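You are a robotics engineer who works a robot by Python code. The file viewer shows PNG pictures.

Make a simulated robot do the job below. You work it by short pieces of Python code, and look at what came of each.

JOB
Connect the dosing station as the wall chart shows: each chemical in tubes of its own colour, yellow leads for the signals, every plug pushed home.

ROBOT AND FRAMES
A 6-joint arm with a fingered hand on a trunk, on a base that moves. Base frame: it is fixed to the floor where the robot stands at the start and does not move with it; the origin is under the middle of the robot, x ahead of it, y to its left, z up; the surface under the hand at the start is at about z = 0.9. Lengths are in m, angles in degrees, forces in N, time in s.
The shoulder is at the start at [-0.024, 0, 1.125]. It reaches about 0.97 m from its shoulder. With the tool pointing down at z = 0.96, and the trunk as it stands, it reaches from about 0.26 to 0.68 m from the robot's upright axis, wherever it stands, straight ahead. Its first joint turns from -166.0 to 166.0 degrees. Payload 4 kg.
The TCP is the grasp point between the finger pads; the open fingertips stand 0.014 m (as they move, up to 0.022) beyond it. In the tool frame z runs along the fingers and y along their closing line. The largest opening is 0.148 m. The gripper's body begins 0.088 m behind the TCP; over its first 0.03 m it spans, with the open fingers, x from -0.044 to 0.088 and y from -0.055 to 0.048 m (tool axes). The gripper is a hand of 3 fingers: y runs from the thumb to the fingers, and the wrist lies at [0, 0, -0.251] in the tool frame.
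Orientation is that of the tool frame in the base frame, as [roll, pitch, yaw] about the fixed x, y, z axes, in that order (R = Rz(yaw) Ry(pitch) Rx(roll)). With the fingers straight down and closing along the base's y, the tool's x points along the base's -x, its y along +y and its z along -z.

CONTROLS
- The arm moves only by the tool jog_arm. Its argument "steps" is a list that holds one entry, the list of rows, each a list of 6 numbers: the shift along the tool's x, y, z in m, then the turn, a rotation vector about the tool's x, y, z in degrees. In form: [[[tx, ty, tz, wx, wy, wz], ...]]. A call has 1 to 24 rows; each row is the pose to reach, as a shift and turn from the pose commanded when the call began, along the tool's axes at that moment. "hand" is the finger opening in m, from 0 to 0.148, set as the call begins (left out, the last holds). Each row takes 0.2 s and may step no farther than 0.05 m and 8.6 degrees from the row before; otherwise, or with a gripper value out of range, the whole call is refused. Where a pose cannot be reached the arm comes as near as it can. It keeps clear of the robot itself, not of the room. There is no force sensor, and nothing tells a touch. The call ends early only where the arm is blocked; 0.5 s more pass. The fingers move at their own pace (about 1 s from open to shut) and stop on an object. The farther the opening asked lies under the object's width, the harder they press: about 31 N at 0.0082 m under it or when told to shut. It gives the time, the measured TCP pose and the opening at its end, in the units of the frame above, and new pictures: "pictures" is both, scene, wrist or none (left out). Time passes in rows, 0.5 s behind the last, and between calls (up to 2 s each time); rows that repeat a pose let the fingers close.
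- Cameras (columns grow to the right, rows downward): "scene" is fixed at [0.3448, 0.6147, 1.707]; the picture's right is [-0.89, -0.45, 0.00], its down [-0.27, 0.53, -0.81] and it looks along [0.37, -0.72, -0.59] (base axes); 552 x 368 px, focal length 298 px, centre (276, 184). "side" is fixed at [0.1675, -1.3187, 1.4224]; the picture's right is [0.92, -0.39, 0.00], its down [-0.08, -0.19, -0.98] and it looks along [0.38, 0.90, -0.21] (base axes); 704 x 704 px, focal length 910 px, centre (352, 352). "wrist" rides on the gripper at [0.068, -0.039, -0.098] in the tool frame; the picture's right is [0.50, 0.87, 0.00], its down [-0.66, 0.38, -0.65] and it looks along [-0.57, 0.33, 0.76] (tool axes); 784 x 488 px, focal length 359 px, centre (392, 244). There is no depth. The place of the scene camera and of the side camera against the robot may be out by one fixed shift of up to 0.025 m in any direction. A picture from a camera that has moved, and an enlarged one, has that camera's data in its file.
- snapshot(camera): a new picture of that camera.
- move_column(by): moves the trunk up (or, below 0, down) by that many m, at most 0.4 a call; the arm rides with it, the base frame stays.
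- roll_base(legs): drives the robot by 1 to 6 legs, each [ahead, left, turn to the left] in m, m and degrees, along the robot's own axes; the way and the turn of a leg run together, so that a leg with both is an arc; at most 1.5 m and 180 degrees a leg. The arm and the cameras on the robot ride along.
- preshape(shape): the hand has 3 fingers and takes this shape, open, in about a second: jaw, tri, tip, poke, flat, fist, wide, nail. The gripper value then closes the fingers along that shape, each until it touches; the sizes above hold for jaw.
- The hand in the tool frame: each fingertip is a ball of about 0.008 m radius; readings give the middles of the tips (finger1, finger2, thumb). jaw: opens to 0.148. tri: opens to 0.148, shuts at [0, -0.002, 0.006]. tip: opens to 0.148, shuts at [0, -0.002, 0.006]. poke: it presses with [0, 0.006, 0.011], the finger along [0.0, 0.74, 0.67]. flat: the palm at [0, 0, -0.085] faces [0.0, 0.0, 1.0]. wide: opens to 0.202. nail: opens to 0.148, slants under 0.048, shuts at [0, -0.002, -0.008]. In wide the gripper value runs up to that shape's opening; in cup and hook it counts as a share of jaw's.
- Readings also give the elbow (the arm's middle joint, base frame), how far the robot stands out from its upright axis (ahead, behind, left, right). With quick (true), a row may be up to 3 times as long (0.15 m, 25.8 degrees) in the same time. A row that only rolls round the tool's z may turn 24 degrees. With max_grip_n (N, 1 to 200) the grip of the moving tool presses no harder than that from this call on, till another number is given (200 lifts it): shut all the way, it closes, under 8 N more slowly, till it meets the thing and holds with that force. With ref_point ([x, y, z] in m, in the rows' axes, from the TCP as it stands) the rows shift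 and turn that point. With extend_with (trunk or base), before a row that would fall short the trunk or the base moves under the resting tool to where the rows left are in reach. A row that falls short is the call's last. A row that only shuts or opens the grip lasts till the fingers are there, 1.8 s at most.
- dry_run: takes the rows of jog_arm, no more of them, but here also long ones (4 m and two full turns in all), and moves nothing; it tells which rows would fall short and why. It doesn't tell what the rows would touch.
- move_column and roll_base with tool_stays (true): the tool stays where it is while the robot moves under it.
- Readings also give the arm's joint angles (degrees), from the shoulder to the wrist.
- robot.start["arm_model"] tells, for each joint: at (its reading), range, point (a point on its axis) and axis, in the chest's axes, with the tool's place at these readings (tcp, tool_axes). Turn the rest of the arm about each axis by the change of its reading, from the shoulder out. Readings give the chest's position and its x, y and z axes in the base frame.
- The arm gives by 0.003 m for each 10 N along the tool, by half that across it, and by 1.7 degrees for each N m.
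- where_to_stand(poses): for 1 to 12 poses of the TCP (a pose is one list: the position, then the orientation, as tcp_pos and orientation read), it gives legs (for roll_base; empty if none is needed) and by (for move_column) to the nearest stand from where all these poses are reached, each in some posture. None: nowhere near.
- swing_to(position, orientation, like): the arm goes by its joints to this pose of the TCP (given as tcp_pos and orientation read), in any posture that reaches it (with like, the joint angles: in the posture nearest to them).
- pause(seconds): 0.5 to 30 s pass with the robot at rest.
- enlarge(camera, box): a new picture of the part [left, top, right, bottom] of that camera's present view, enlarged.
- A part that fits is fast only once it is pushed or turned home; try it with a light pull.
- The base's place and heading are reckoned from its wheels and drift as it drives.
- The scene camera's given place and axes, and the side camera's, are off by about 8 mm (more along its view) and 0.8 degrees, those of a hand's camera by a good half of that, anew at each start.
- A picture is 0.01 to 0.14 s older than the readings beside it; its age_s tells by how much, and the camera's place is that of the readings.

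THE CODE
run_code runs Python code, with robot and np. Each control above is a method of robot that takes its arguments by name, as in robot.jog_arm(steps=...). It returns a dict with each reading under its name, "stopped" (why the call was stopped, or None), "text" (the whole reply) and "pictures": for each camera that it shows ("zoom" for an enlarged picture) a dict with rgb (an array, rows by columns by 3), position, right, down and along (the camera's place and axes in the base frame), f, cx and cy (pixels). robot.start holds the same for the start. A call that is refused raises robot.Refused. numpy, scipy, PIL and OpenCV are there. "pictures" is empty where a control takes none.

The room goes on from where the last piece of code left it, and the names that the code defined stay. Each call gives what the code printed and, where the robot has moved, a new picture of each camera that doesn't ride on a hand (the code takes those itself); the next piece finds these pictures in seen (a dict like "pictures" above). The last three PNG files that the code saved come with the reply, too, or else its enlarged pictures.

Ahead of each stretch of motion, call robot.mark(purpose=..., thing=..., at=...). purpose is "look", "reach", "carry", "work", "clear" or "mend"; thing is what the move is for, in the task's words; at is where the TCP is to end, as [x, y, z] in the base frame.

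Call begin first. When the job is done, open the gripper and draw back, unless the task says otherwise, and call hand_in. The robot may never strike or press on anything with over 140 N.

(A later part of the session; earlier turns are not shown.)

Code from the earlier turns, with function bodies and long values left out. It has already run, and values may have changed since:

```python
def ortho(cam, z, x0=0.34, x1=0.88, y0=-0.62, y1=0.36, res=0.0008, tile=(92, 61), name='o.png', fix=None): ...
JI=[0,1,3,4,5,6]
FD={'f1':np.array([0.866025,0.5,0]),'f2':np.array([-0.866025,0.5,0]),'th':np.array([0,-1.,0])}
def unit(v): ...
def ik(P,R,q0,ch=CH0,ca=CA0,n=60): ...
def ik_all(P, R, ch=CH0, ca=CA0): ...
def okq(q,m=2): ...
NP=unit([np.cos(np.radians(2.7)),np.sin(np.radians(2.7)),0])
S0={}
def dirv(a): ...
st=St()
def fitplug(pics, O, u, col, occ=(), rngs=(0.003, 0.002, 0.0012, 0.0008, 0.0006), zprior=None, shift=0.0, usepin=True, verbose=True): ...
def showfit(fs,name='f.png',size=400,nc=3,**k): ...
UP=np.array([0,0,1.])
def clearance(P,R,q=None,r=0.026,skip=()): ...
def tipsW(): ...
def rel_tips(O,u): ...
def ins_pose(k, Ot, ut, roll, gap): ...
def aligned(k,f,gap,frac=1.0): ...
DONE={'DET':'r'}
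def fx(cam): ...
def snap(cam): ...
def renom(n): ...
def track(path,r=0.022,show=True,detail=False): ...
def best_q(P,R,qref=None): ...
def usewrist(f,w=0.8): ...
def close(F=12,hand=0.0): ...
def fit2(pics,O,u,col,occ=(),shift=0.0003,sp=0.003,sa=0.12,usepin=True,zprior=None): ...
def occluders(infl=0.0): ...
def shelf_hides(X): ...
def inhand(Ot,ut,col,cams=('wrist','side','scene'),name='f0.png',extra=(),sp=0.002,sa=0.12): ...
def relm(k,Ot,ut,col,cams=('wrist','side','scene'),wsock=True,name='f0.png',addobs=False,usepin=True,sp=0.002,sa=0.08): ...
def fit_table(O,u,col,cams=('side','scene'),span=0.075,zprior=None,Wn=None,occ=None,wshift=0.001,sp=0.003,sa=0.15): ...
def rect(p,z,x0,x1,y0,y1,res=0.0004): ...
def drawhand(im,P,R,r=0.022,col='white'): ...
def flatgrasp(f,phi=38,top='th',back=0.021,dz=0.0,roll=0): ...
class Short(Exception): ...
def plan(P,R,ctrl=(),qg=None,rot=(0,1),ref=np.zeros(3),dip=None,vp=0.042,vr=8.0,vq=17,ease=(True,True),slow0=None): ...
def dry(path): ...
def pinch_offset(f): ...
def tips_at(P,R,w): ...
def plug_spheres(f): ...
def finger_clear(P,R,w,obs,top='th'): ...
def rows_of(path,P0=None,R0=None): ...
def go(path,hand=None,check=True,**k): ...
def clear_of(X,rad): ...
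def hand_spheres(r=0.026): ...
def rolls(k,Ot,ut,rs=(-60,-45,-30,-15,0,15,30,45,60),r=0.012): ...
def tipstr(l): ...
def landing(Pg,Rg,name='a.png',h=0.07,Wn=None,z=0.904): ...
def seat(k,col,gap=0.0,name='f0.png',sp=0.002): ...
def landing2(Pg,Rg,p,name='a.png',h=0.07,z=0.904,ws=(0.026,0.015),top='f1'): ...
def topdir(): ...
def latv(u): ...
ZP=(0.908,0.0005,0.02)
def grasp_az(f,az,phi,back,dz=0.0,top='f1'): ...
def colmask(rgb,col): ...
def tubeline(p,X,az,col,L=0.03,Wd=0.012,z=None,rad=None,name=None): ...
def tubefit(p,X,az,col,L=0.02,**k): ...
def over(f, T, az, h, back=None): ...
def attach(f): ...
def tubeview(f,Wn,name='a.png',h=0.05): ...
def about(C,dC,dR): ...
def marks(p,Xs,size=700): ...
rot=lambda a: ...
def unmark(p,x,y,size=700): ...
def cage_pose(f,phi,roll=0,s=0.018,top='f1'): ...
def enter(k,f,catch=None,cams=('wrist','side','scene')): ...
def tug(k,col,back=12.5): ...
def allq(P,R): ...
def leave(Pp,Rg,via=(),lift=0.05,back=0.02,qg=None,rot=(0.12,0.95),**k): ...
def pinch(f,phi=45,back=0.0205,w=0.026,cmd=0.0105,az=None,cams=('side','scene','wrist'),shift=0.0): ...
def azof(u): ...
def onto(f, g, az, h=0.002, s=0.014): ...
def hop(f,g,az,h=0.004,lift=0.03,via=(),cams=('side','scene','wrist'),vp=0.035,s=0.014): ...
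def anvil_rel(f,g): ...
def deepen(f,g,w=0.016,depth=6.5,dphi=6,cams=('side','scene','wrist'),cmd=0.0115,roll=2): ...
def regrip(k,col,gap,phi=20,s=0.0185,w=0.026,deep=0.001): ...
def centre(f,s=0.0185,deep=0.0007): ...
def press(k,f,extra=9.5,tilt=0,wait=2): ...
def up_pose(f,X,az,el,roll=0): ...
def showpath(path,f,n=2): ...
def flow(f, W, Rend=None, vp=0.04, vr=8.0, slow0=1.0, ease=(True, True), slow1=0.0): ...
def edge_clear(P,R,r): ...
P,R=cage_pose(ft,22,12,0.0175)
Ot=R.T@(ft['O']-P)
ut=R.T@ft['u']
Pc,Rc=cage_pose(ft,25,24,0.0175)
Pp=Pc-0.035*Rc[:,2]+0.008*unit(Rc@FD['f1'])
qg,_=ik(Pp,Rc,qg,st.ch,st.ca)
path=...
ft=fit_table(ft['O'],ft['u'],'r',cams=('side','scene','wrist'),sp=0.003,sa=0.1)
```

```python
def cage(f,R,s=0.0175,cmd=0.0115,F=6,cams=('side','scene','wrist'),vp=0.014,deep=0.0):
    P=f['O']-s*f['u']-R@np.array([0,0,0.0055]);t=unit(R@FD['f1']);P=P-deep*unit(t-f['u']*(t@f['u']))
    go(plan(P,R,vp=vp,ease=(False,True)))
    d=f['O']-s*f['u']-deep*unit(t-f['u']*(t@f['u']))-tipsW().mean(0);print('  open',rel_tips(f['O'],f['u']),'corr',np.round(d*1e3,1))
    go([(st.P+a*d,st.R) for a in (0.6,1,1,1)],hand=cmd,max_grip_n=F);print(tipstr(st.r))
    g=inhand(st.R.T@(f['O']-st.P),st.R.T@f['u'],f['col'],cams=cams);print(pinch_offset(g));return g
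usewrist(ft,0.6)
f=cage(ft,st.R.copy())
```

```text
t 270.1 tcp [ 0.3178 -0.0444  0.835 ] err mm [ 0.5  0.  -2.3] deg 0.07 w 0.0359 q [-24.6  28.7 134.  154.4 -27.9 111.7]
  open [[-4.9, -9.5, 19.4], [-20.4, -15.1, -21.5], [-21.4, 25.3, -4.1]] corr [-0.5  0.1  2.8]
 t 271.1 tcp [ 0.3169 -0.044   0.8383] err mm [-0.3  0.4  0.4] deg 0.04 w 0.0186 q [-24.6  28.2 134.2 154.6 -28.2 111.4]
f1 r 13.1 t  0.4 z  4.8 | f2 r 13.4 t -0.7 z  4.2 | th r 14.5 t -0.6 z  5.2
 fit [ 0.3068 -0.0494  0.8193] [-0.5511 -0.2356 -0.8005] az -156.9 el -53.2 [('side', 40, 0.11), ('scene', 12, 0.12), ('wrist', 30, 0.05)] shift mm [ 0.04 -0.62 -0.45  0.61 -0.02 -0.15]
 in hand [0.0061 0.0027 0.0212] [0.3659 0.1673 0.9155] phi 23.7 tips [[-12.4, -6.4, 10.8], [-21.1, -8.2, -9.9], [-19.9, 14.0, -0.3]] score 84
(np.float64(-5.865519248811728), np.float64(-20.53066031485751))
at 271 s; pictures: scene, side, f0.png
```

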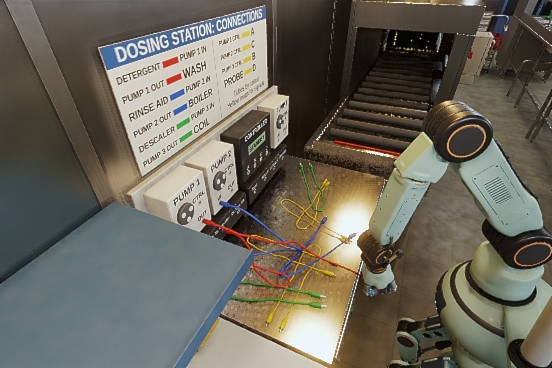

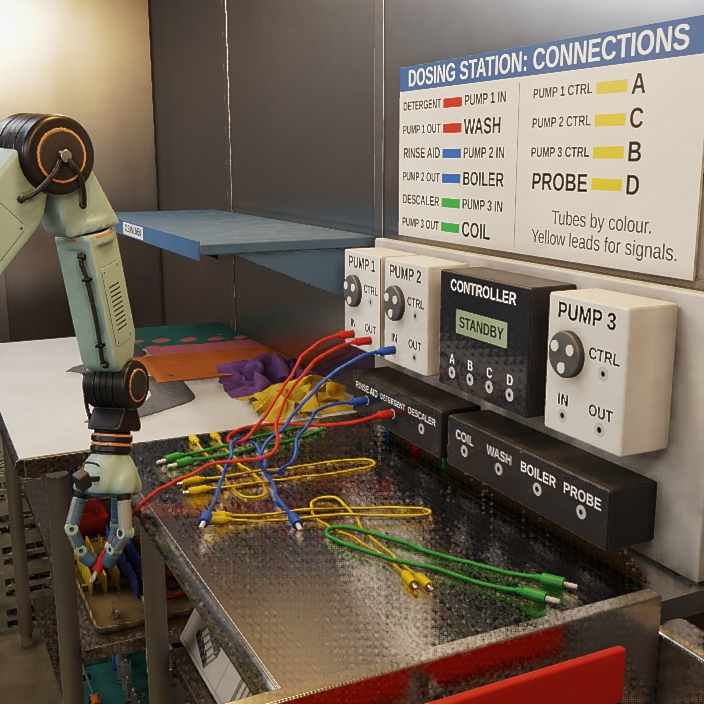

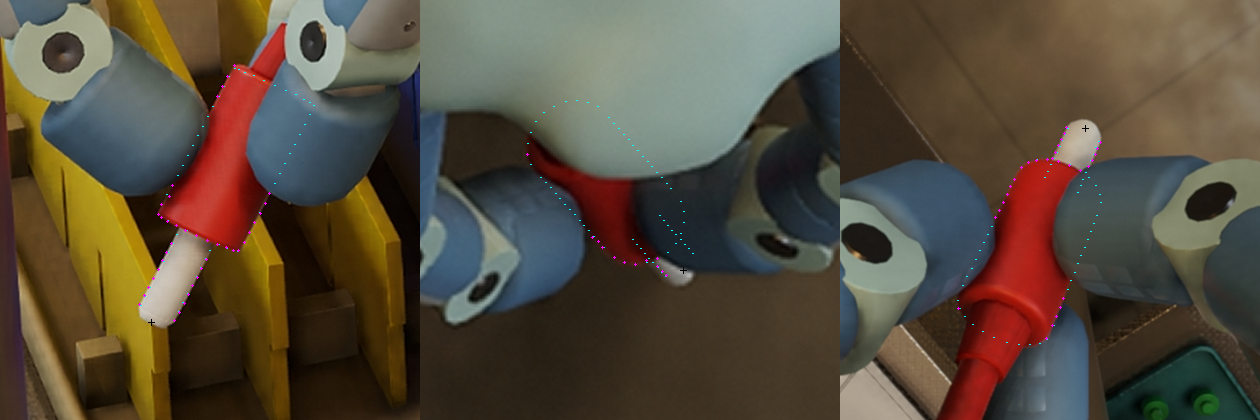

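```python
k='WASH';P,R=ins_pose(k,f['Ot'],f['ut'],0,0.027);qg=[q for q in ik_all(P,R,st.ch,st.ca) if okq(q,3) and q[5]<0][0];print(P,qg)
path=plan(P,R,ctrl=[st.P+0.22*UP-0.01*NP,np.array([0.36,-0.14,1.27]),np.array([0.60,-0.36,1.15]),P-0.09*NP+0.03*UP],qg=qg,rot=(0.1,0.92),slow0=0.8)
qs,bad,worst=track(path,r=0.014);showpath(path,f);print(min(edge_clear(P_,R_,0.014) for P_,R_ in path))
print([round(float(np.linalg.norm(P_-S0['P1O'])),2) for P_,R_ in path[::2]])
```

```text
[ 0.8003 -0.2587  0.9678] [ 14.8688  43.8631   0.      93.7946 -30.643  -34.6942  85.9758]
 rows 31 q end [ 15.  44.  94. -31. -35.  86.] min|J6| 28 bad [(4, [-25.0, -4.0, 147.0, 148.0, -28.0, 111.0], 0), (5, [-26.0, -10.0, 150.0, 142.0, -29.0, 111.0], 0), (6, [-26.0, -15.0, 151.0, 136.0, -29.0, 110.0], 0), (7, [-26.0, -20.0, 153.0, 130.0, -29.0, 109.0], 0), (8, [-26.0, -25.0, 154.0, 123.0, -29.0, 108.0], 0), (9, [-24.0, -27.0, 154.0, 115.0, -30.0, 107.0], 0), (10, [-22.0, -28.0, 154.0, 108.0, -30.0, 106.0], 0), (11, [-19.0, -28.0, 153.0, 100.0, -30.0, 105.0], 0), (12, [-16.0, -25.0, 152.0, 92.0, -30.0, 104.0], 0), (13, [-13.0, -22.0, 150.0, 84.0, -31.0, 103.0], 0), (14, [-9.0, -19.0, 148.0, 76.0, -31.0, 102.0], 0)] clear {'table': (-0.0573, 'f2dip', 0), 'panel': (0.0285, 'f1tip', 30)}
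0 [ 0.3165 -0.0441  0.8485] [-25.  26. 135. 155. -28. 111.] az -157 el -54 f1 up 0.14
2 [ 0.3166 -0.0481  0.9075] [-25.  12. 142. 155. -28. 111.] az -158 el -62 f1 up 0.03
4 [ 0.3226 -0.0594  0.9696] [-25.  -4. 147. 148. -28. 111.] az -143 el -72 f1 up -0.15
6 [ 0.3328 -0.0738  1.0156] [-26. -15. 151. 136. -29. 110.] az -99 el -74 f1 up -0.31
8 [ 0.3505 -0.0952  1.06  ] [-26. -25. 154. 123. -29. 108.] az -63 el -67 f1 up -0.42
10 [ 0.3783 -0.1242  1.0988] [-22. -28. 154. 108. -30. 106.] az -53 el -54 f1 up -0.42
12 [ 0.415  -0.1573  1.1244] [-16. -25. 152.  92. -30. 104.] az -53 el -41 f1 up -0.28
14 [ 0.4576 -0.19    1.1351] [ -9. -19. 148.  76. -31. 102.] az -54 el -30 f1 up -0.07
16 [ 0.5045 -0.22    1.1322] [ -3. -10. 143.  60. -31.  99.] az -53 el -21 f1 up 0.17
18 [ 0.554  -0.2449  1.1176] [  3.  -1. 138.  44. -32.  97.] az -48 el -14 f1 up 0.39
20 [ 0.6036 -0.2626  1.0942] [  7.   8. 132.  28. -33.  95.] az -40 el -9 f1 up 0.57
22 [ 0.6508 -0.272   1.0654] [ 11.  17. 125.  12. -33.  93.] az -31 el -5 f1 up 0.71
24 [ 0.694  -0.2739  1.0353] [ 13.  25. 117.  -3. -34.  91.] az -20 el -3 f1 up 0.80
26 [ 0.7322 -0.2701  1.0075] [ 15.  32. 109. -18. -34.  89.] az -9 el -2 f1 up 0.87
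28 [ 0.7678 -0.2635  0.9835] [ 16.  39. 101. -31. -35.  86.] az 2 el -2 f1 up 0.90
30 [ 0.8003 -0.2587  0.9678] [ 15.  44.  94. -31. -35.  86.] az 3 el 0 f1 up 0.91
(0.0165, 'f2pip')
[0.59, 0.58, 0.56, 0.55, 0.54, 0.53, 0.52, 0.51, 0.49, 0.48, 0.47, 0.46, 0.45, 0.44, 0.43, 0.42]
at 271 s; pictures: none, as the robot has not moved
```

```python
W=[(0.332,-0.058,0.935,-152,-52),(0.41,-0.13,1.035,-132,-38),(0.51,-0.245,1.09,-92,-18),(0.635,-0.305,1.07,-48,-5),(0.74,-0.275,1.00,-10,0),tuple(P)+(2.9,0)]
path=flow(f,W,Rend=R,slow0=0.8);qs,bad,worst=track(path,r=0.014);showpath(path,f);print(min(edge_clear(P_,R_,0.014) for P_,R_ in path))
```

```text
rows 28 q end [ 15.  44.  94. -31. -35.  86.] min|J6| 30 bad [(3, [-22.0, 12.0, 132.0, 163.0, -45.0, 87.0], 0), (4, [-19.0, 10.0, 127.0, 164.0, -52.0, 75.0], 0), (5, [-17.0, 10.0, 122.0, 164.0, -59.0, 65.0], 0)] clear {'table': (-0.0579, 'f2dip', 0), 'panel': (0.0285, 'f1tip', 27)}
0 [ 0.3175 -0.0447  0.8484] [-25.  26. 134. 156. -30. 110.] az -157 el -53 f1 up 0.16
2 [ 0.3238 -0.051   0.9065] [-24.  17. 134. 161. -38.  98.] az -154 el -53 f1 up 0.18
4 [ 0.353  -0.0755  0.9734] [-19.  10. 127. 164. -52.  75.] az -147 el -49 f1 up 0.26
6 [ 0.3897 -0.1087  1.0159] [-15.  12. 117. 162. -66.  56.] az -138 el -42 f1 up 0.39
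8 [ 0.4251 -0.1478  1.0482] [-12.  14. 109. 156. -75.  39.] az -127 el -35 f1 up 0.51
10 [ 0.4553 -0.1857  1.0701] [-11.  16. 104. 147. -78.  27.] az -115 el -28 f1 up 0.61
12 [ 0.487  -0.2227  1.0847] [-10.  17. 104. 136. -76.  17.] az -101 el -22 f1 up 0.70
14 [ 0.5258 -0.258   1.0916] [ -8.  17. 107. 123. -69.  12.] az -86 el -16 f1 up 0.77
16 [ 0.5677 -0.2848  1.0898] [ -5.  17. 111. 108. -58.  11.] az -71 el -11 f1 up 0.82
18 [ 0.611  -0.3015  1.0796] [ -1.  18. 115.  87. -47.  17.] az -56 el -7 f1 up 0.86
20 [ 0.6552 -0.3041  1.0592] [  4.  21. 116.  60. -38.  32.] az -41 el -4 f1 up 0.88
22 [ 0.6946 -0.2934  1.0326] [  9.  26. 115.  26. -36.  52.] az -26 el -1 f1 up 0.90
24 [ 0.7406 -0.2748  0.9996] [ 13.  34. 109.  -5. -36.  70.] az -10 el -0 f1 up 0.91
26 [ 0.7899 -0.261   0.9727] [ 15.  42.  97. -27. -35.  84.] az 1 el 0 f1 up 0.91
27 [ 0.8003 -0.2587  0.9678] [ 15.  44.  94. -31. -35.  86.] az 3 el 0 f1 up 0.91
(0.0147, 'f2pip')
at 271 s; pictures: none, as the robot has not moved
```

```python
W=[(0.332,-0.058,0.935,-143,-53),(0.41,-0.13,1.035,-120,-38),(0.51,-0.245,1.09,-85,-18),(0.635,-0.305,1.07,-45,-5),(0.74,-0.275,1.00,-10,0),tuple(P)+(2.9,0)]
path=flow(f,W,Rend=R,slow0=0.8);qs,bad,worst=track(path,r=0.014);ec=min(edge_clear(P_,R_,0.014) for P_,R_ in path);print(ec,max(q[4] for q in qs))
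assert not bad and ec[0]>0.01
robot.mark(purpose='carry',thing='red tube plug to WASH',at=list(map(float,ins_pose(k,f['Ot'],f['ut'],0,0)[0])))
go(path);print(tipstr(st.r))
f=relm(k,f['Ot'],f['ut'],'r',sp=0.003,sa=0.2);print(pinch_offset(f))
```

```text
rows 27 q end [ 15.  44.  94. -31. -35.  86.] min|J6| 30 bad [] clear {'table': (-0.0579, 'f2dip', 0), 'panel': (0.0285, 'f1tip', 26)}
(0.0163, 'f2pip') 160.61037263058734
 t 274.4 tcp [ 0.5119 -0.2446  1.0874] err mm [ 3.  -0.6 -2.4] deg 0.42 w 0.0168 q [ -9.3  14.5 110.1 124.7 -66.8  11.6]
 t 277.5 tcp [ 0.7994 -0.2578  0.9688] err mm [-1.   0.9  1. ] deg 0.23 w 0.0162 q [ 14.8  43.7  94.2 -30.  -35.   85.4]
f1 r 14.3 t -0.3 z  4.3 | f2 r 12.6 t  0.4 z  4.5 | th r 14.5 t -0.6 z  5.2
 sock WASH off mm [-0.21  0.52]
 fit [ 0.8222 -0.2584  0.964 ] [ 0.9832 -0.0801 -0.1643] az -4.7 el -9.5 [('wrist', 25, 0.06), ('side', 34, 0.07), ('scene', 36, 0.14)] shift mm [ 0.02 -0.01 -0.02  0.    0.06  0.06]
 front face rel mm [-27.15  -0.83  -1.37] pin tip [-11.5  -2.9  -4. ] yaw -7.4 pitch -9.5 phi 15.8 tips [[-15.6, -1.1, 13.7], [-19.5, -11.2, -7.3], [-21.5, 11.8, -7.0]] score 101
(np.float64(-7.125843907314454), np.float64(-20.544245643975405))
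at 278 s; pictures: scene, side, f0.png
```

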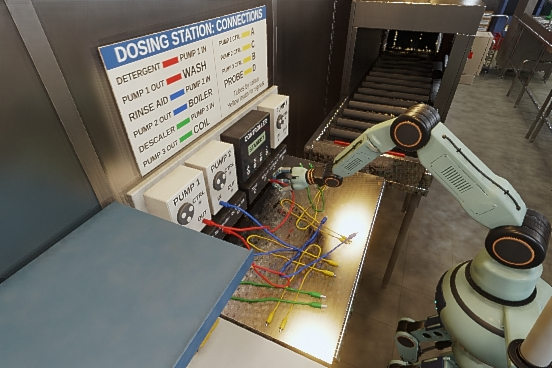

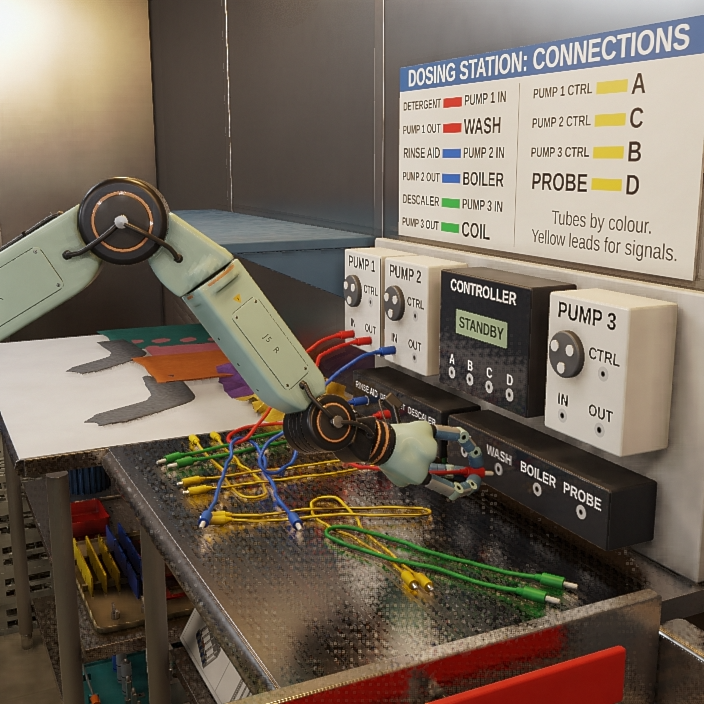

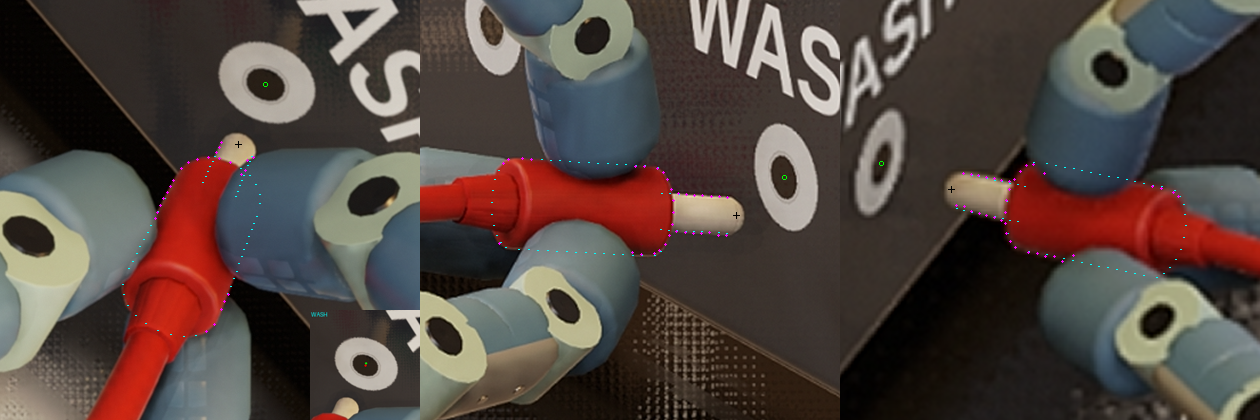

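```python
P,R=aligned(k,f,0.0);print(clearance(P,R,best_q(P,R),0.014))
robot.mark(purpose='work',thing='red tube plug into WASH',at=list(map(float,P)))
f=enter(k,f,0.0055)
```

```text
{'panel': (0.0045, 'f1tip')}
 t 279.4 tcp [ 0.806  -0.2607  0.9671] err mm [-0.6 -1.   0.8] deg 0.39 w 0.016 q [ 18.1  49.2  91.2 -37.4 -49.3  86.7]
 sock WASH off mm [-0.73  0.56]
 fit [ 0.8293 -0.2586  0.9667] [ 0.9995  0.0312 -0.0109] az 1.8 el -0.6 [('wrist', 24, 0.04), ('side', 33, 0.05), ('scene', 40, 0.15)] shift mm [ 0.08 -0.12 -0.03  0.12  0.53 -0.09]
 front face rel mm [-20.13  -1.39   1.39] pin tip [-4.14 -1.7   1.21] yaw -1.1 pitch -0.6 phi 15.8 tips [[-15.7, -1.2, 13.0], [-19.3, -11.0, -8.2], [-21.7, 11.9, -7.6]] score 94
f1 r 14.3 t -0.3 z  4.3 | f2 r 12.6 t  0.4 z  4.5 | th r 14.5 t -0.6 z  5.2 (np.float64(-7.918294525310487), np.float64(-20.515059598484935))
 t 283.4 tcp [ 0.8187 -0.2582  0.9663] err mm [-1.9  0.8  0.8] deg 0.35 w 0.0162 q [ 17.9  51.1  87.8 -38.8 -49.3  87.8]
 fit [ 0.8413 -0.2564  0.9656] [ 0.9999  0.0089 -0.0133] az 0.5 el -0.8 [('wrist', 19, 0.04), ('side', 18, 0.06), ('scene', 24, 0.22)] shift mm [ 0.76 -0.76 -0.02  0.04  0.14 -0.  ]
 front face rel mm [-8.03  0.19  0.28] pin tip [ 7.95 -0.47  0.06] yaw -2.4 pitch -0.8 phi 16.3 tips [[-15.3, -1.1, 13.3], [-18.1, -11.1, -7.9], [-21.4, 11.7, -7.4]] score 69
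f1 r 14.3 t -0.3 z  4.3 | f2 r 12.6 t  0.4 z  4.5 | th r 14.5 t -0.6 z  5.2
at 283 s; pictures: scene, side, f0.png, f1.png
```

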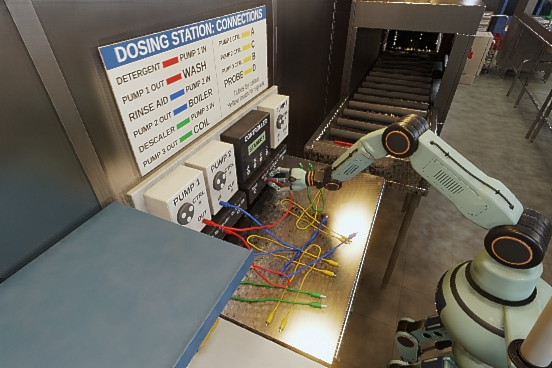

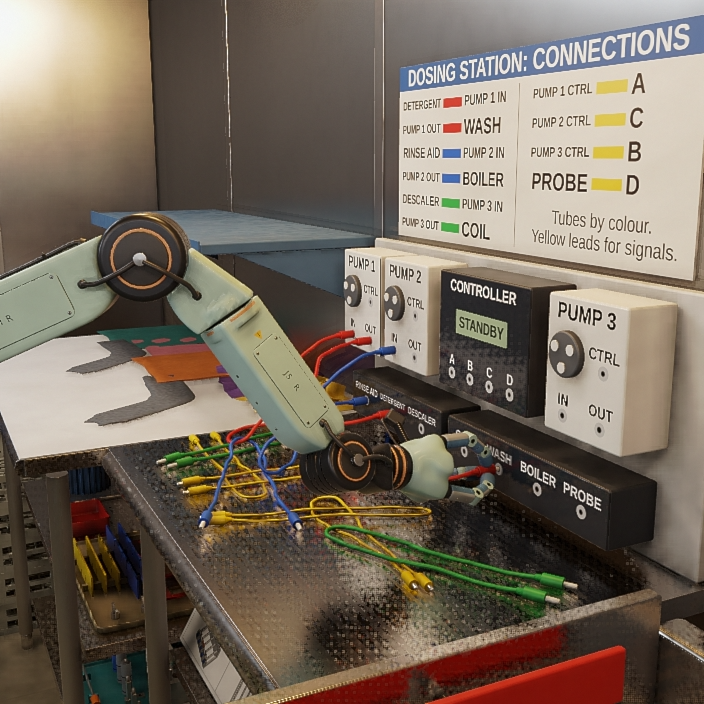

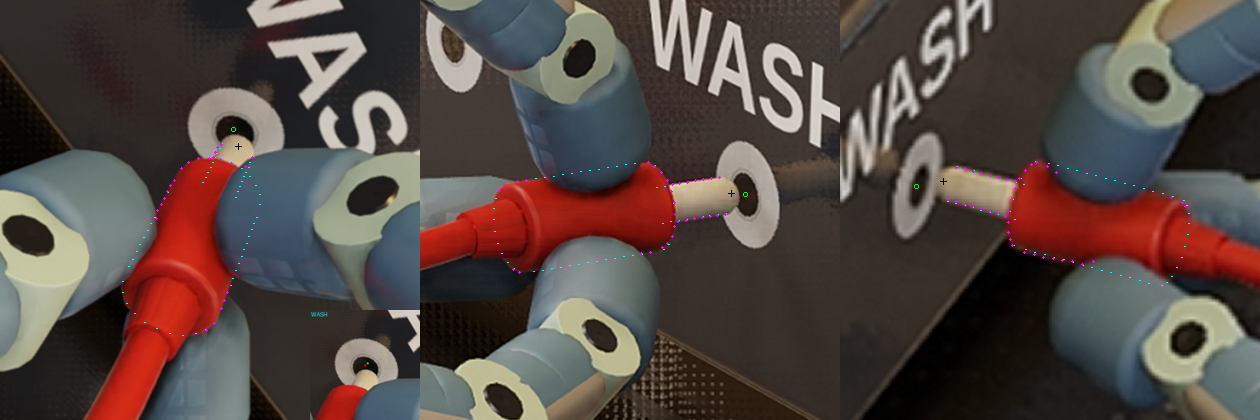

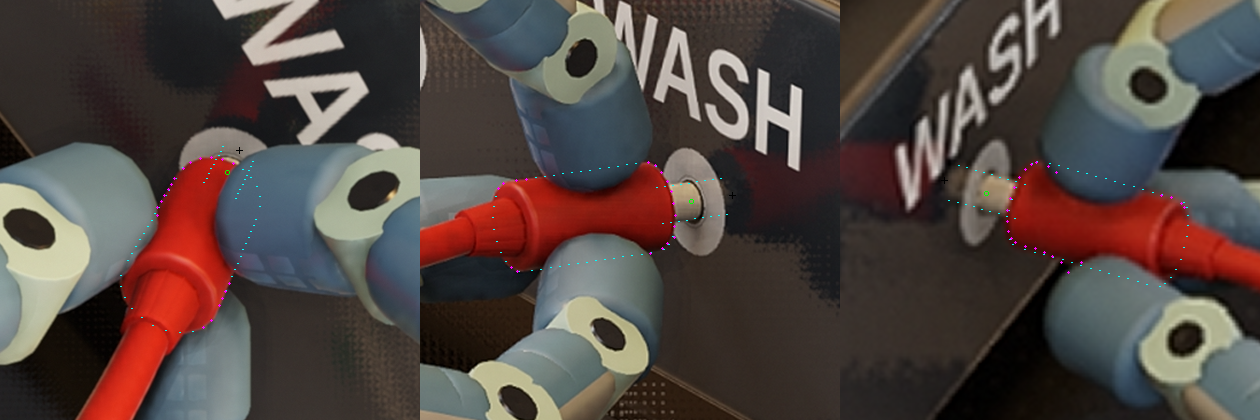

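```python
f=press(k,f,wait=2)
if f['rel'][0]>-1:
    f=tug(k,'r',back=11.5)
```

```text
t 285.3 tcp [ 0.8291 -0.2589  0.9667] err mm [-7.1 -1.6  0.4] deg 0.12 w 0.0169 q [ 17.6  52.5  84.5 -39.7 -47.7  89.2]
f1 r 11.4 t  0.2 z  3.4 | f2 r 10.9 t  0.5 z  2.4 | th r 13.6 t  0.1 z  3.7
 fit [ 0.8495 -0.2563  0.9656] [ 0.9991  0.0411 -0.0066] az 2.4 el -0.4 [('wrist', 13, 0.02), ('side', 16, 0.03), ('scene', 22, 0.51)] shift mm [ 0.11 -1.    0.05 -0.01  0.65  0.38]
 front face rel mm [ 0.19 -0.1   0.25] pin tip [16.19 -0.25  0.14] yaw -0.5 pitch -0.4 phi 15.5 tips [[-14.6, -2.1, 11.3], [-18.4, -10.3, -6.1], [-20.1, 10.7, -5.5]] score 60
 t 286.4 tcp [ 0.8261 -0.2584  0.9663] err mm [ 8.5  1.1 -0.4] deg 0.09 w 0.0148 q [ 17.6  51.8  86.  -39.  -48.4  88.5]
f1 r 13.2 t  0.5 z  5.0 | f2 r 13.3 t  1.1 z  4.9 | th r 14.6 t -0.3 z  5.6
 fit [ 0.8493 -0.2565  0.9654] [ 0.9993  0.0366 -0.0038] az 2.1 el -0.2 [('wrist', 18, 0.04), ('side', 18, 0.07), ('scene', 23, 0.63)] shift mm [ 0.53 -0.74  0.02  0.01  0.37  0.27]
 front face rel mm [ 0.01 -0.29  0.05] pin tip [16.01 -0.51 -0.01] yaw -0.8 pitch -0.2 phi 15.7 tips [[-15.3, -1.5, 12.5], [-18.9, -10.9, -8.6], [-21.4, 12.4, -6.8]] score 67
at 286 s; pictures: scene, side, f0.png
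```

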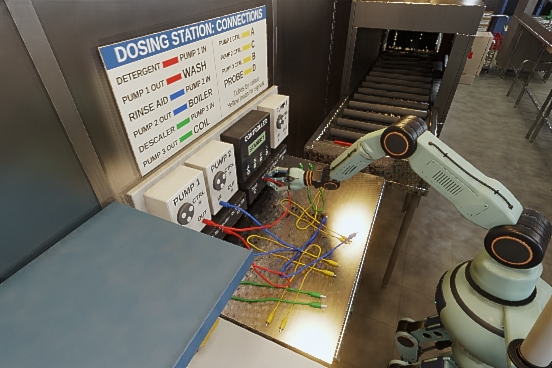

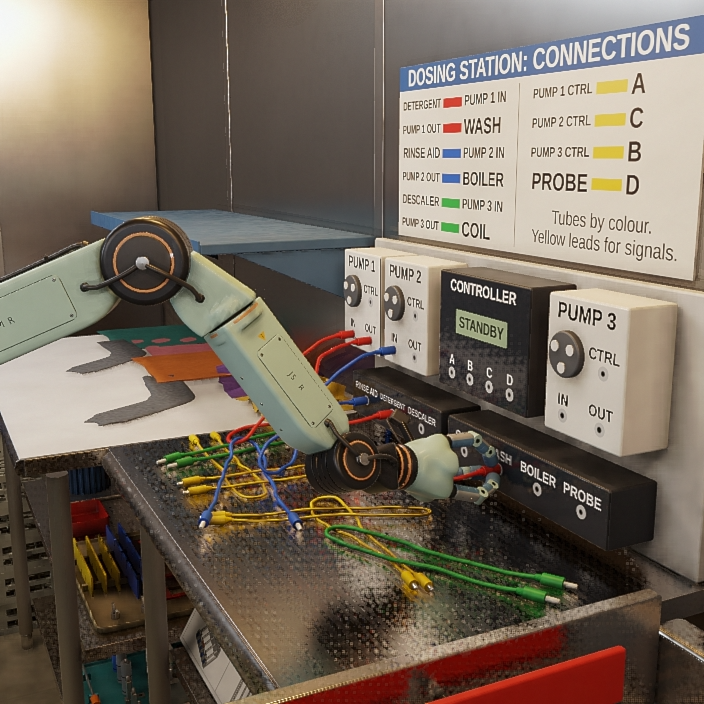

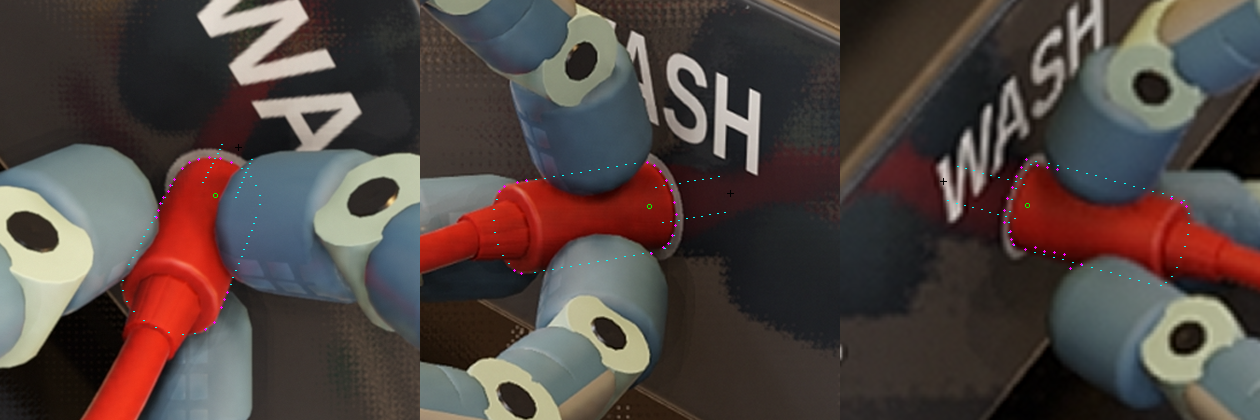

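```python
DONE['WASH']='r'
o=ortho('scene',0.904,0.36,0.88,-0.62,0.30,0.0008,name='o1.png',fix=fx('scene'))
g1=fit_table(np.array([0.793,-0.497,0.908]),dirv(-70),'g',cams=('side',),zprior=ZP,sp=0.012,sa=0.2)
g2=fit_table(np.array([0.753,-0.512,0.908]),dirv(-75),'g',cams=('side',),zprior=ZP,sp=0.012,sa=0.2)
showfit([g1,g2],'f0.png',450,2)
o=ortho('side',0.904,0.50,0.88,-0.62,-0.10,0.0005,tile=(117,117),name='o2.png',fix=fx('side'))
```

```text
fit [ 0.7917 -0.4968  0.908 ] [ 0.5822 -0.813   0.0013] az -54.4 el 0.1 [('side', 34, 0.06)] shift mm [ 0. -0.]
  score 33
 fit [ 0.7329 -0.5409  0.9078] [ 0.7015 -0.7121  0.028 ] az -45.4 el 1.6 [('side', 31, 0.27)] shift mm [ 0.   -0.01]
  score 30
at 286 s; pictures: o1.png, f0.png, o2.png
```

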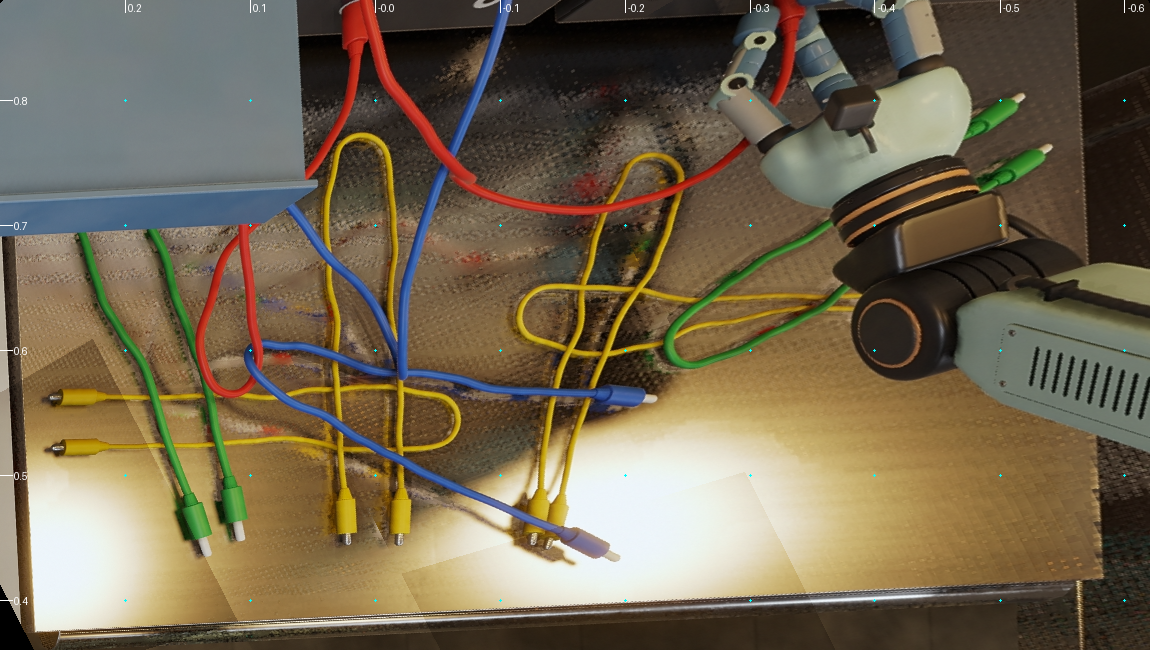

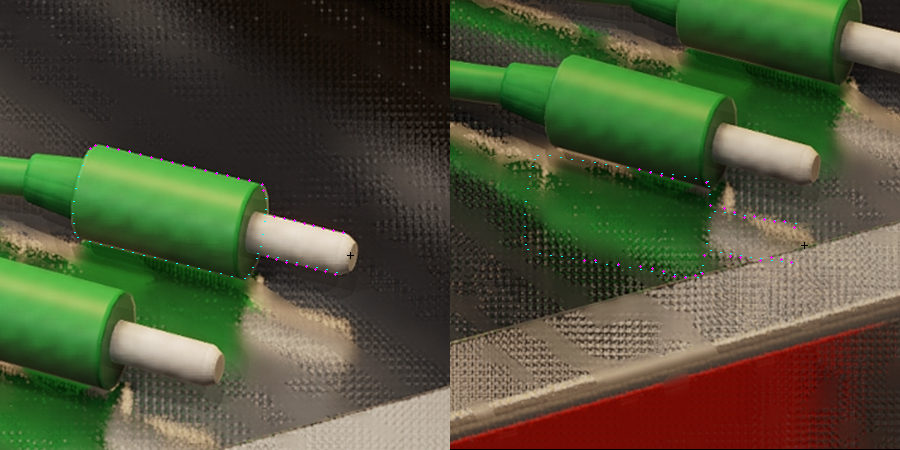

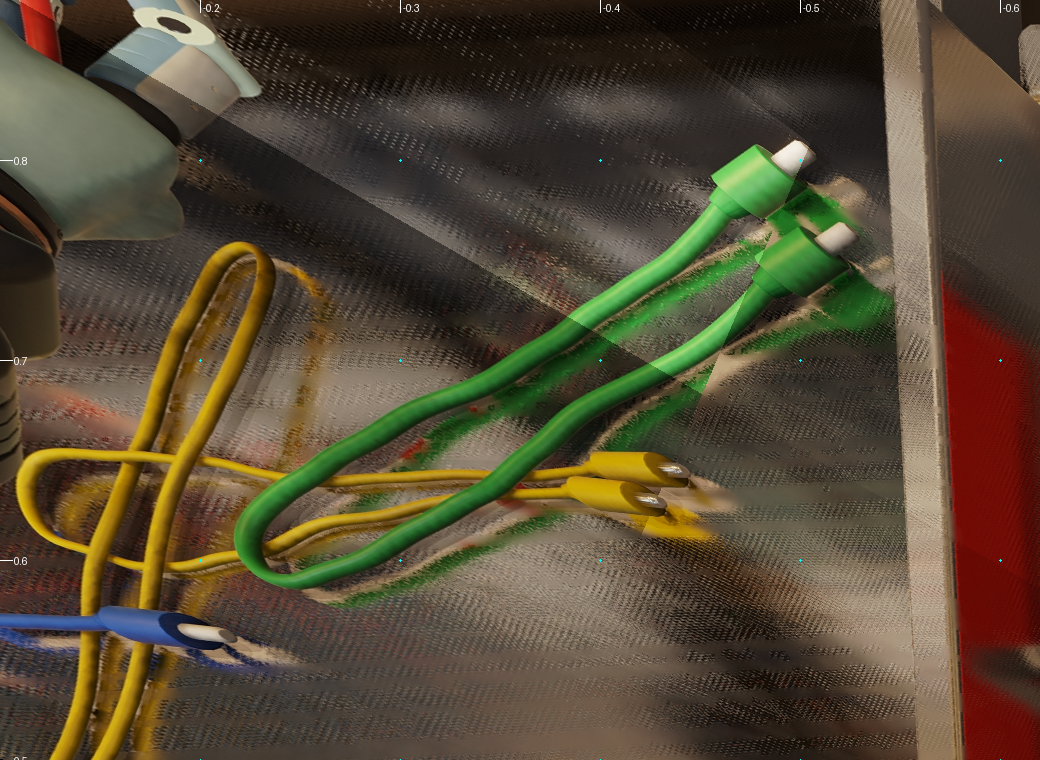

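```python
g2=fit_table(np.array([0.757,-0.515,0.908]),dirv(-57),'g',cams=('side','scene'),zprior=ZP,sp=0.003,sa=0.1)
g1=fit_table(g1['O'],g1['u'],'g',cams=('side','scene'),zprior=ZP,sp=0.002,sa=0.1)
showfit([g1,g2],'f0.png',400,4)
Pg,Rg=flatgrasp(g1,45,'f1',back=0.0205);print(Pg,allq(Pg,Rg),clearance(Pg,Rg,best_q(Pg,Rg),0.021))
st.target='WASH'
path,bad,worst=leave(Pg+0.024*UP,Rg,via=[np.array([0.76,-0.42,1.05])],lift=0.07,back=0.02)
for (P,R),q in zip(path,st.planq): print(P,np.round(q[JI]),np.round(R[:,2],2))
```

```text
fit [ 0.7505 -0.516   0.909 ] [ 0.5411 -0.8408 -0.0174] az -57.2 el -1.0 [('side', 20, 0.15), ('scene', 49, 0.12)] shift mm [0.07 0.01 0.08 0.29]
  score 70
 fit [ 0.7915 -0.4969  0.908 ] [ 0.5622 -0.8269  0.0069] az -55.8 el 0.4 [('side', 35, 0.05), ('scene', 49, 0.11)] shift mm [-0.    0.01 -0.   -0.02]
  score 71
[ 0.781  -0.4815  0.9163] [[18, 58, 57, -52, 31, 138], [18, 58, 57, 128, -31, -42]] {'table': (-0.0049, 'thtip'), 'panel': (0.0198, 'cam')}
 rows 13 q end [ 18.  56.  57. -50.  32. 136.] min|J6| 0 bad [] clear {'panel': (0.0051, 'f1tip', 0), 'table': (0.0187, 'f2tip', 12)}
[ 0.824  -0.2627  0.9725] [ 18.  51.  87. -39. -48.  88.] [ 0.96  0.18 -0.23]
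[ 0.8195 -0.2728  0.9836] [ 19.  50.  88. -39. -48.  88.] [ 0.96  0.16 -0.22]
[ 0.8103 -0.296   1.0001] [ 20.  46.  90. -40. -44.  92.] [ 0.95  0.11 -0.28]
[ 0.8009 -0.3232  1.0116] [ 21.  42.  90. -42. -35.  98.] [ 0.93  0.03 -0.37]
[ 0.7926 -0.3519  1.0178] [ 22.  40.  90. -44. -26. 103.] [ 0.89 -0.05 -0.45]
[ 0.786  -0.3801  1.0189] [ 22.  39.  88. -46. -17. 109.] [ 0.84 -0.14 -0.52]
[ 0.7813 -0.4067  1.0153] [ 22.  39.  85. -46.  -9. 114.] [ 0.79 -0.23 -0.57]
[ 0.7786 -0.4309  1.0073] [ 22.  41.  81. -46.   0. 117.] [ 0.71 -0.32 -0.62]
[ 0.7779 -0.4515  0.995 ] [ 21.  44.  75. -46.   9. 121.] [ 0.63 -0.4  -0.66]
[ 0.7786 -0.4675  0.9792] [ 20.  47.  69. -47.  18. 126.] [ 0.55 -0.47 -0.69]
[ 0.7799 -0.4769  0.9629] [ 19.  52.  63. -49.  26. 132.] [ 0.46 -0.54 -0.7 ]
[ 0.7807 -0.4804  0.9514] [ 18.  55.  58. -50.  32. 135.] [ 0.41 -0.58 -0.7 ]
[ 0.781  -0.4815  0.9403] [ 18.  56.  57. -50.  32. 136.] [ 0.4  -0.58 -0.71]
at 286 s; pictures: f0.png
```

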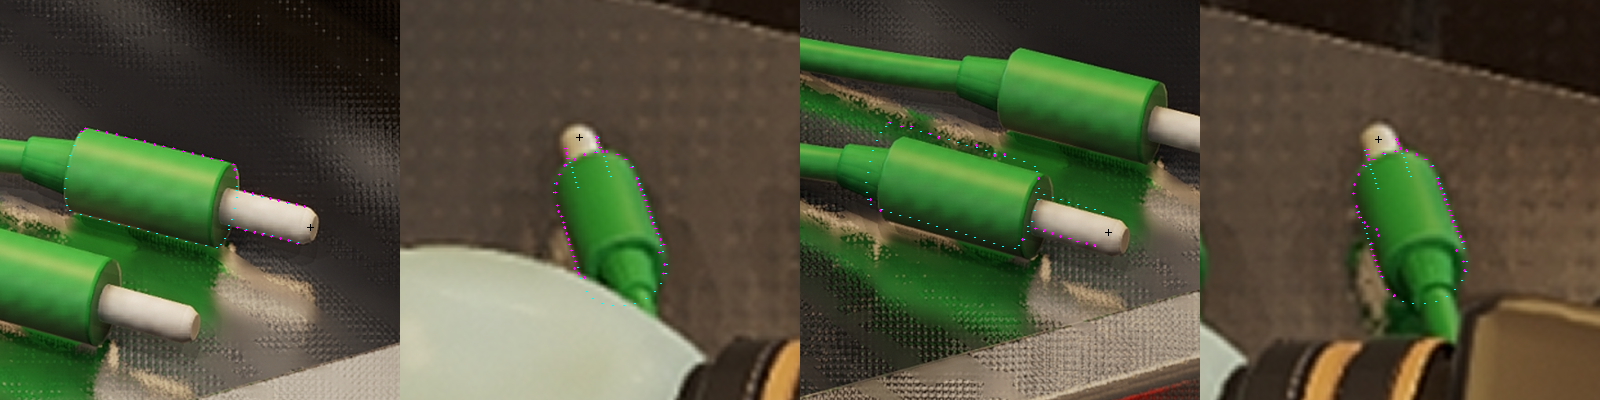

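```python
def f1dir():
    t=st.R@FD['f1'];return unit(t-NP*(t@NP))
def qneg(P,R):
    c=[q for q in ik_all(P,R,st.ch,st.ca) if okq(q,3) and q[5]<0];return c[0] if c else None
def leave(Pp,Rg,via=(),lift=0.05,back=0.02,qg=None,rot=(0.15,0.95),down=0.05,**k):
    qg=qneg(Pp,Rg) if qg is None else qg
    path=plan(Pp,Rg,ctrl=[st.P+lift*f1dir()-back*NP,st.P+1.5*lift*f1dir()-2*back*NP]+list(via)+[Pp+down*UP],qg=qg,rot=rot,slow0=1.5,**k);qs,bad,worst=track(path);return path,bad,worst
print(f1dir())
path,bad,worst=leave(Pg+0.024*UP,Rg,via=[np.array([0.76,-0.42,1.05])],lift=0.045,back=0.012,rot=(0.2,0.95))
for (P,R),q in zip(path,st.planq): print(P,np.round(q[JI]),np.round(R[:,2],2))
assert not bad and all(v[0]>0.002 for v in worst.values())
robot.mark(purpose='reach',thing='green tube plug for DESCALER',at=list(map(float,Pg)))
go(path,hand=0.026,max_grip_n=15)
st.target=None
Wn=snap('wrist')
f=fit_table(g1['O'],g1['u'],'g',cams=('side','scene','wrist'),zprior=ZP,Wn=Wn)
g=fit_table(g2['O'],g2['u'],'g',cams=('side','scene','wrist'),zprior=ZP,Wn=Wn)
showfit([f,g],'f0.png',380,3)
Pg,Rg=flatgrasp(f,45,'f1',back=0.0205);landing2(Pg,Rg,Wn)
```

```text
[ 0.0026 -0.051   0.9987]
 rows 16 q end [ 18.  56.  57. 130. -32. -44.] min|J6| 32 bad [] clear {'panel': (0.0049, 'f1tip', 0), 'table': (0.0187, 'f2tip', 15)}
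[ 0.8241 -0.259   0.9735] [ 18.  51.  87. -39. -48.  88.] [ 0.96  0.18 -0.23]
[ 0.8195 -0.2614  0.9876] [ 18.  49.  89. -39. -48.  88.] [ 0.96  0.18 -0.22]
[ 0.8112 -0.2731  1.0055] [ 18.  46.  92. -34. -48.  85.] [ 0.97  0.11 -0.21]
[ 0.8064 -0.2837  1.0125] [ 16.  44.  95. -21. -47.  74.] [ 0.98 -0.01 -0.2 ]
[ 0.8015 -0.2973  1.0179] [ 14.  42.  97.  -8. -46.  64.] [ 0.97 -0.14 -0.21]
[ 0.7966 -0.3139  1.0216] [ 13.  42.  98.   5. -44.  54.] [ 0.94 -0.27 -0.21]
[ 0.7918 -0.3332  1.0235] [ 11.  41.  97.  18. -43.  44.] [ 0.89 -0.39 -0.23]
[ 0.7873 -0.3547  1.0234] [ 10.  42.  94.  31. -42.  34.] [ 0.83 -0.5  -0.25]
[ 0.7834 -0.3781  1.0208] [ 10.  43.  90.  45. -40.  23.] [ 0.75 -0.6  -0.29]
[ 0.7803 -0.4025  1.0154] [ 10.  44.  85.  59. -39.  11.] [ 0.66 -0.68 -0.34]
[ 0.7784 -0.4267  1.0067] [ 11.  46.  79.  75. -38.  -1.] [ 0.56 -0.72 -0.41]
[ 0.7779 -0.4485  0.9944] [ 13.  49.  72.  91. -36. -13.] [ 0.48 -0.72 -0.49]
[ 0.7786 -0.4655  0.9794] [ 15.  51.  66. 107. -34. -26.] [ 0.43 -0.69 -0.58]
[ 0.7798 -0.4758  0.9641] [ 17.  53.  61. 121. -33. -37.] [ 0.41 -0.63 -0.66]
[ 0.7807 -0.4802  0.952 ] [ 18.  55.  58. 130. -32. -44.] [ 0.4  -0.59 -0.7 ]
[ 0.781  -0.4815  0.9403] [ 18.  56.  57. 130. -32. -44.] [ 0.4  -0.58 -0.71]
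 t 290.1 tcp [ 0.7821 -0.4808  0.9404] err mm [1.1 0.7 0.1] deg 0.16 w 0.0264 q [ 18.   56.3  56.5 130.8 -32.2 -45.2]
 fit [ 0.7908 -0.496   0.9086] [ 0.5476 -0.8359 -0.0371] az -56.8 el -2.1 [('side', 27, 0.16), ('scene', 31, 0.18), ('wrist', 30, 0.03)] shift mm [-0.03  0.05  0.03 -0.03 -0.28 -0.4 ]
  score 66
 fit [ 0.7506 -0.5168  0.9095] [ 0.518  -0.8549 -0.0283] az -58.8 el -1.6 [('side', 23, 0.15), ('scene', 14, 0.07), ('wrist', 18, 0.04)] shift mm [-0.01  0.12 -0.12  0.01 -0.35  0.2 ]
  score 56
at 290 s; pictures: scene, side, f0.png, a.png
```

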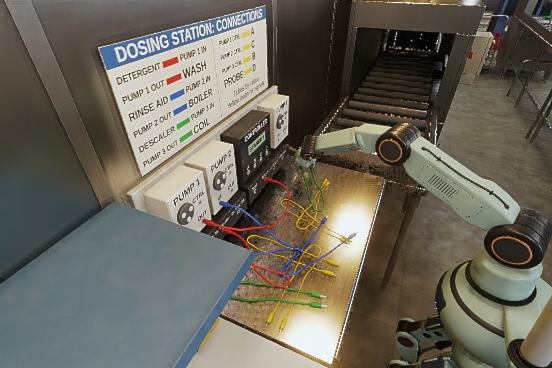

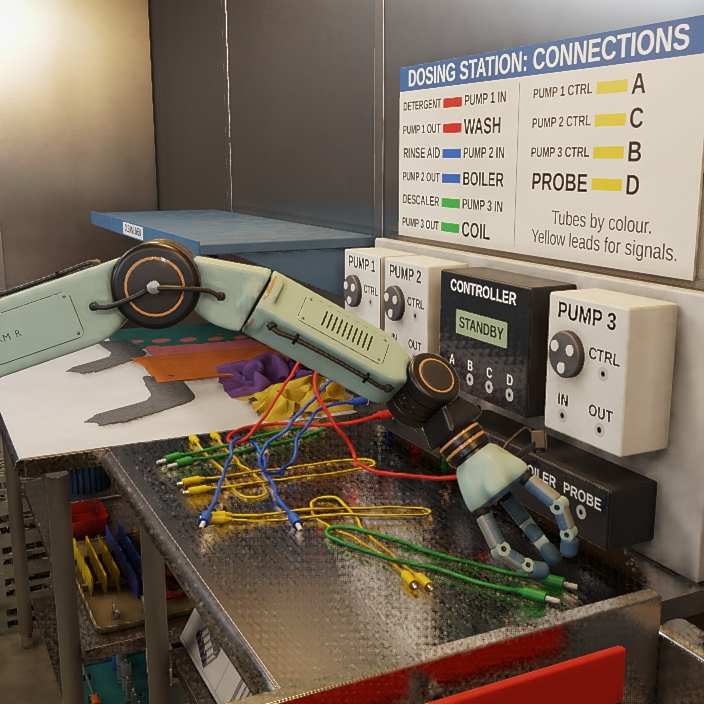

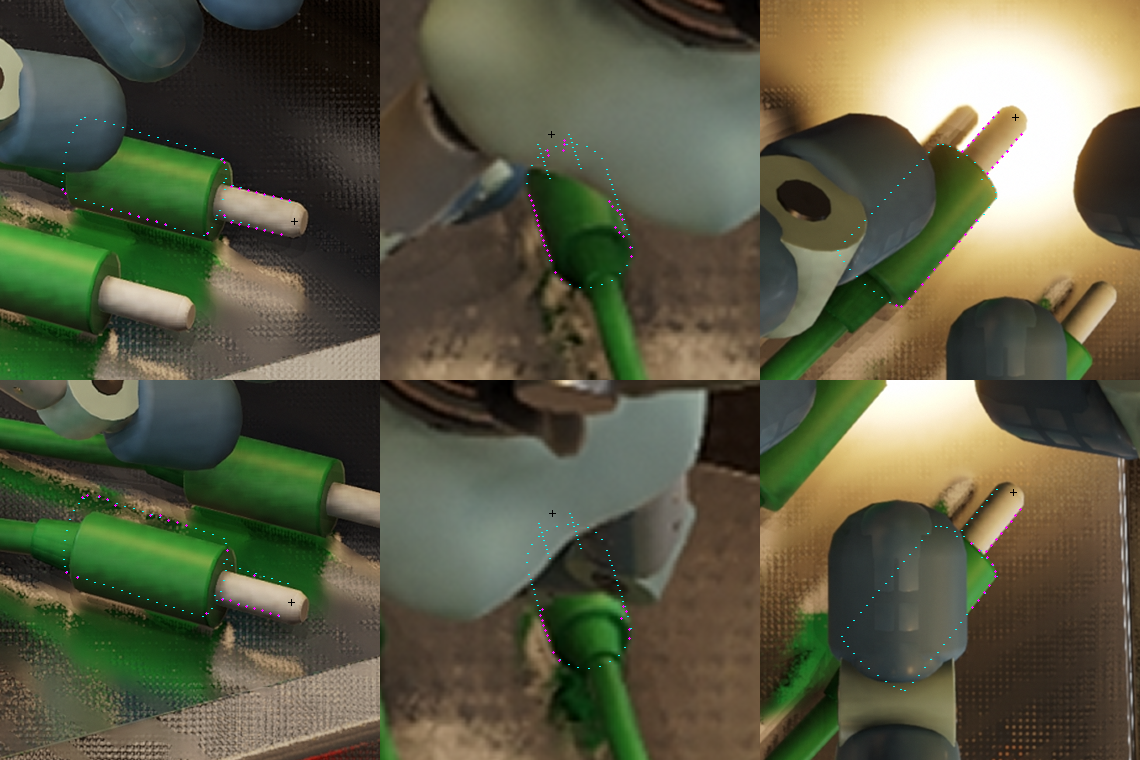

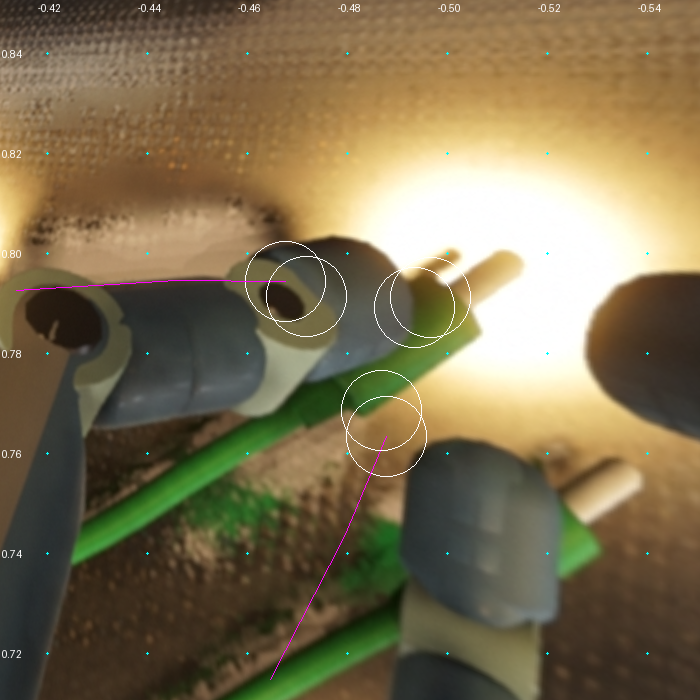

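```python
gg=fitplug(g2['pics'],np.array([0.7505,-0.5190,0.908]),dirv(-58),'g',occ=(),rngs=(0.0012,0.001,0.0008,0.0006),shift=[0.0003,0.0005],zprior=(0.908,0.0002,0.01))
showfit([gg],'f2.png',450,2)
f=dict(f,O=0.5*(f['O']+g1['O']),u=dirv(-56.3));usewrist(f,0.5)
f=pinch(f)
```

```text
fit [ 0.7517 -0.5184  0.9081] [ 0.5512 -0.8343  0.0092] az -56.5 el 0.5 [('side', 35, 0.07), ('scene', 51, 0.12)] shift mm [-0.03  0.05 -0.11 -0.04]
 t 291.1 tcp [ 0.781  -0.4812  0.9209] err mm [ 0.2 -0.2  1.3] deg 0.25 w 0.0267 q [ 17.9  58.1  56.3 128.7 -31.6 -42.4]
  open [[0.9, 0.6, 23.0], [-21.8, -17.8, 1.1], [-22.0, 17.0, 2.0]]
 t 292.2 tcp [ 0.7822 -0.479   0.9179] err mm [0.8 2.  1.2] deg 0.19 w 0.0166 q [ 17.7  58.4  56.3 128.  -31.4 -41.5]
f1 r 10.3 t -0.0 z  2.9 | f2 r 15.2 t -1.6 z  5.1 | th r 14.5 t -0.1 z  5.0 [0.9231 0.9099 0.9092]
 fit [ 0.7936 -0.4933  0.9087] [ 0.6124 -0.7893 -0.0447] az -52.2 el -2.6 [('side', 23, 0.21), ('scene', 0, None), ('wrist', 19, 0.01)] shift mm [-0.    0.01 -0.    0.   -0.02 -0.01]
  score 40
[[-9.7, -0.8, 14.0], [-20.1, -14.1, 0.3], [-19.2, 12.4, -0.3]] (np.float64(0.05796254660527193), np.float64(-19.62057219928205))
at 292 s; pictures: scene, side, f2.png, f0.png
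```

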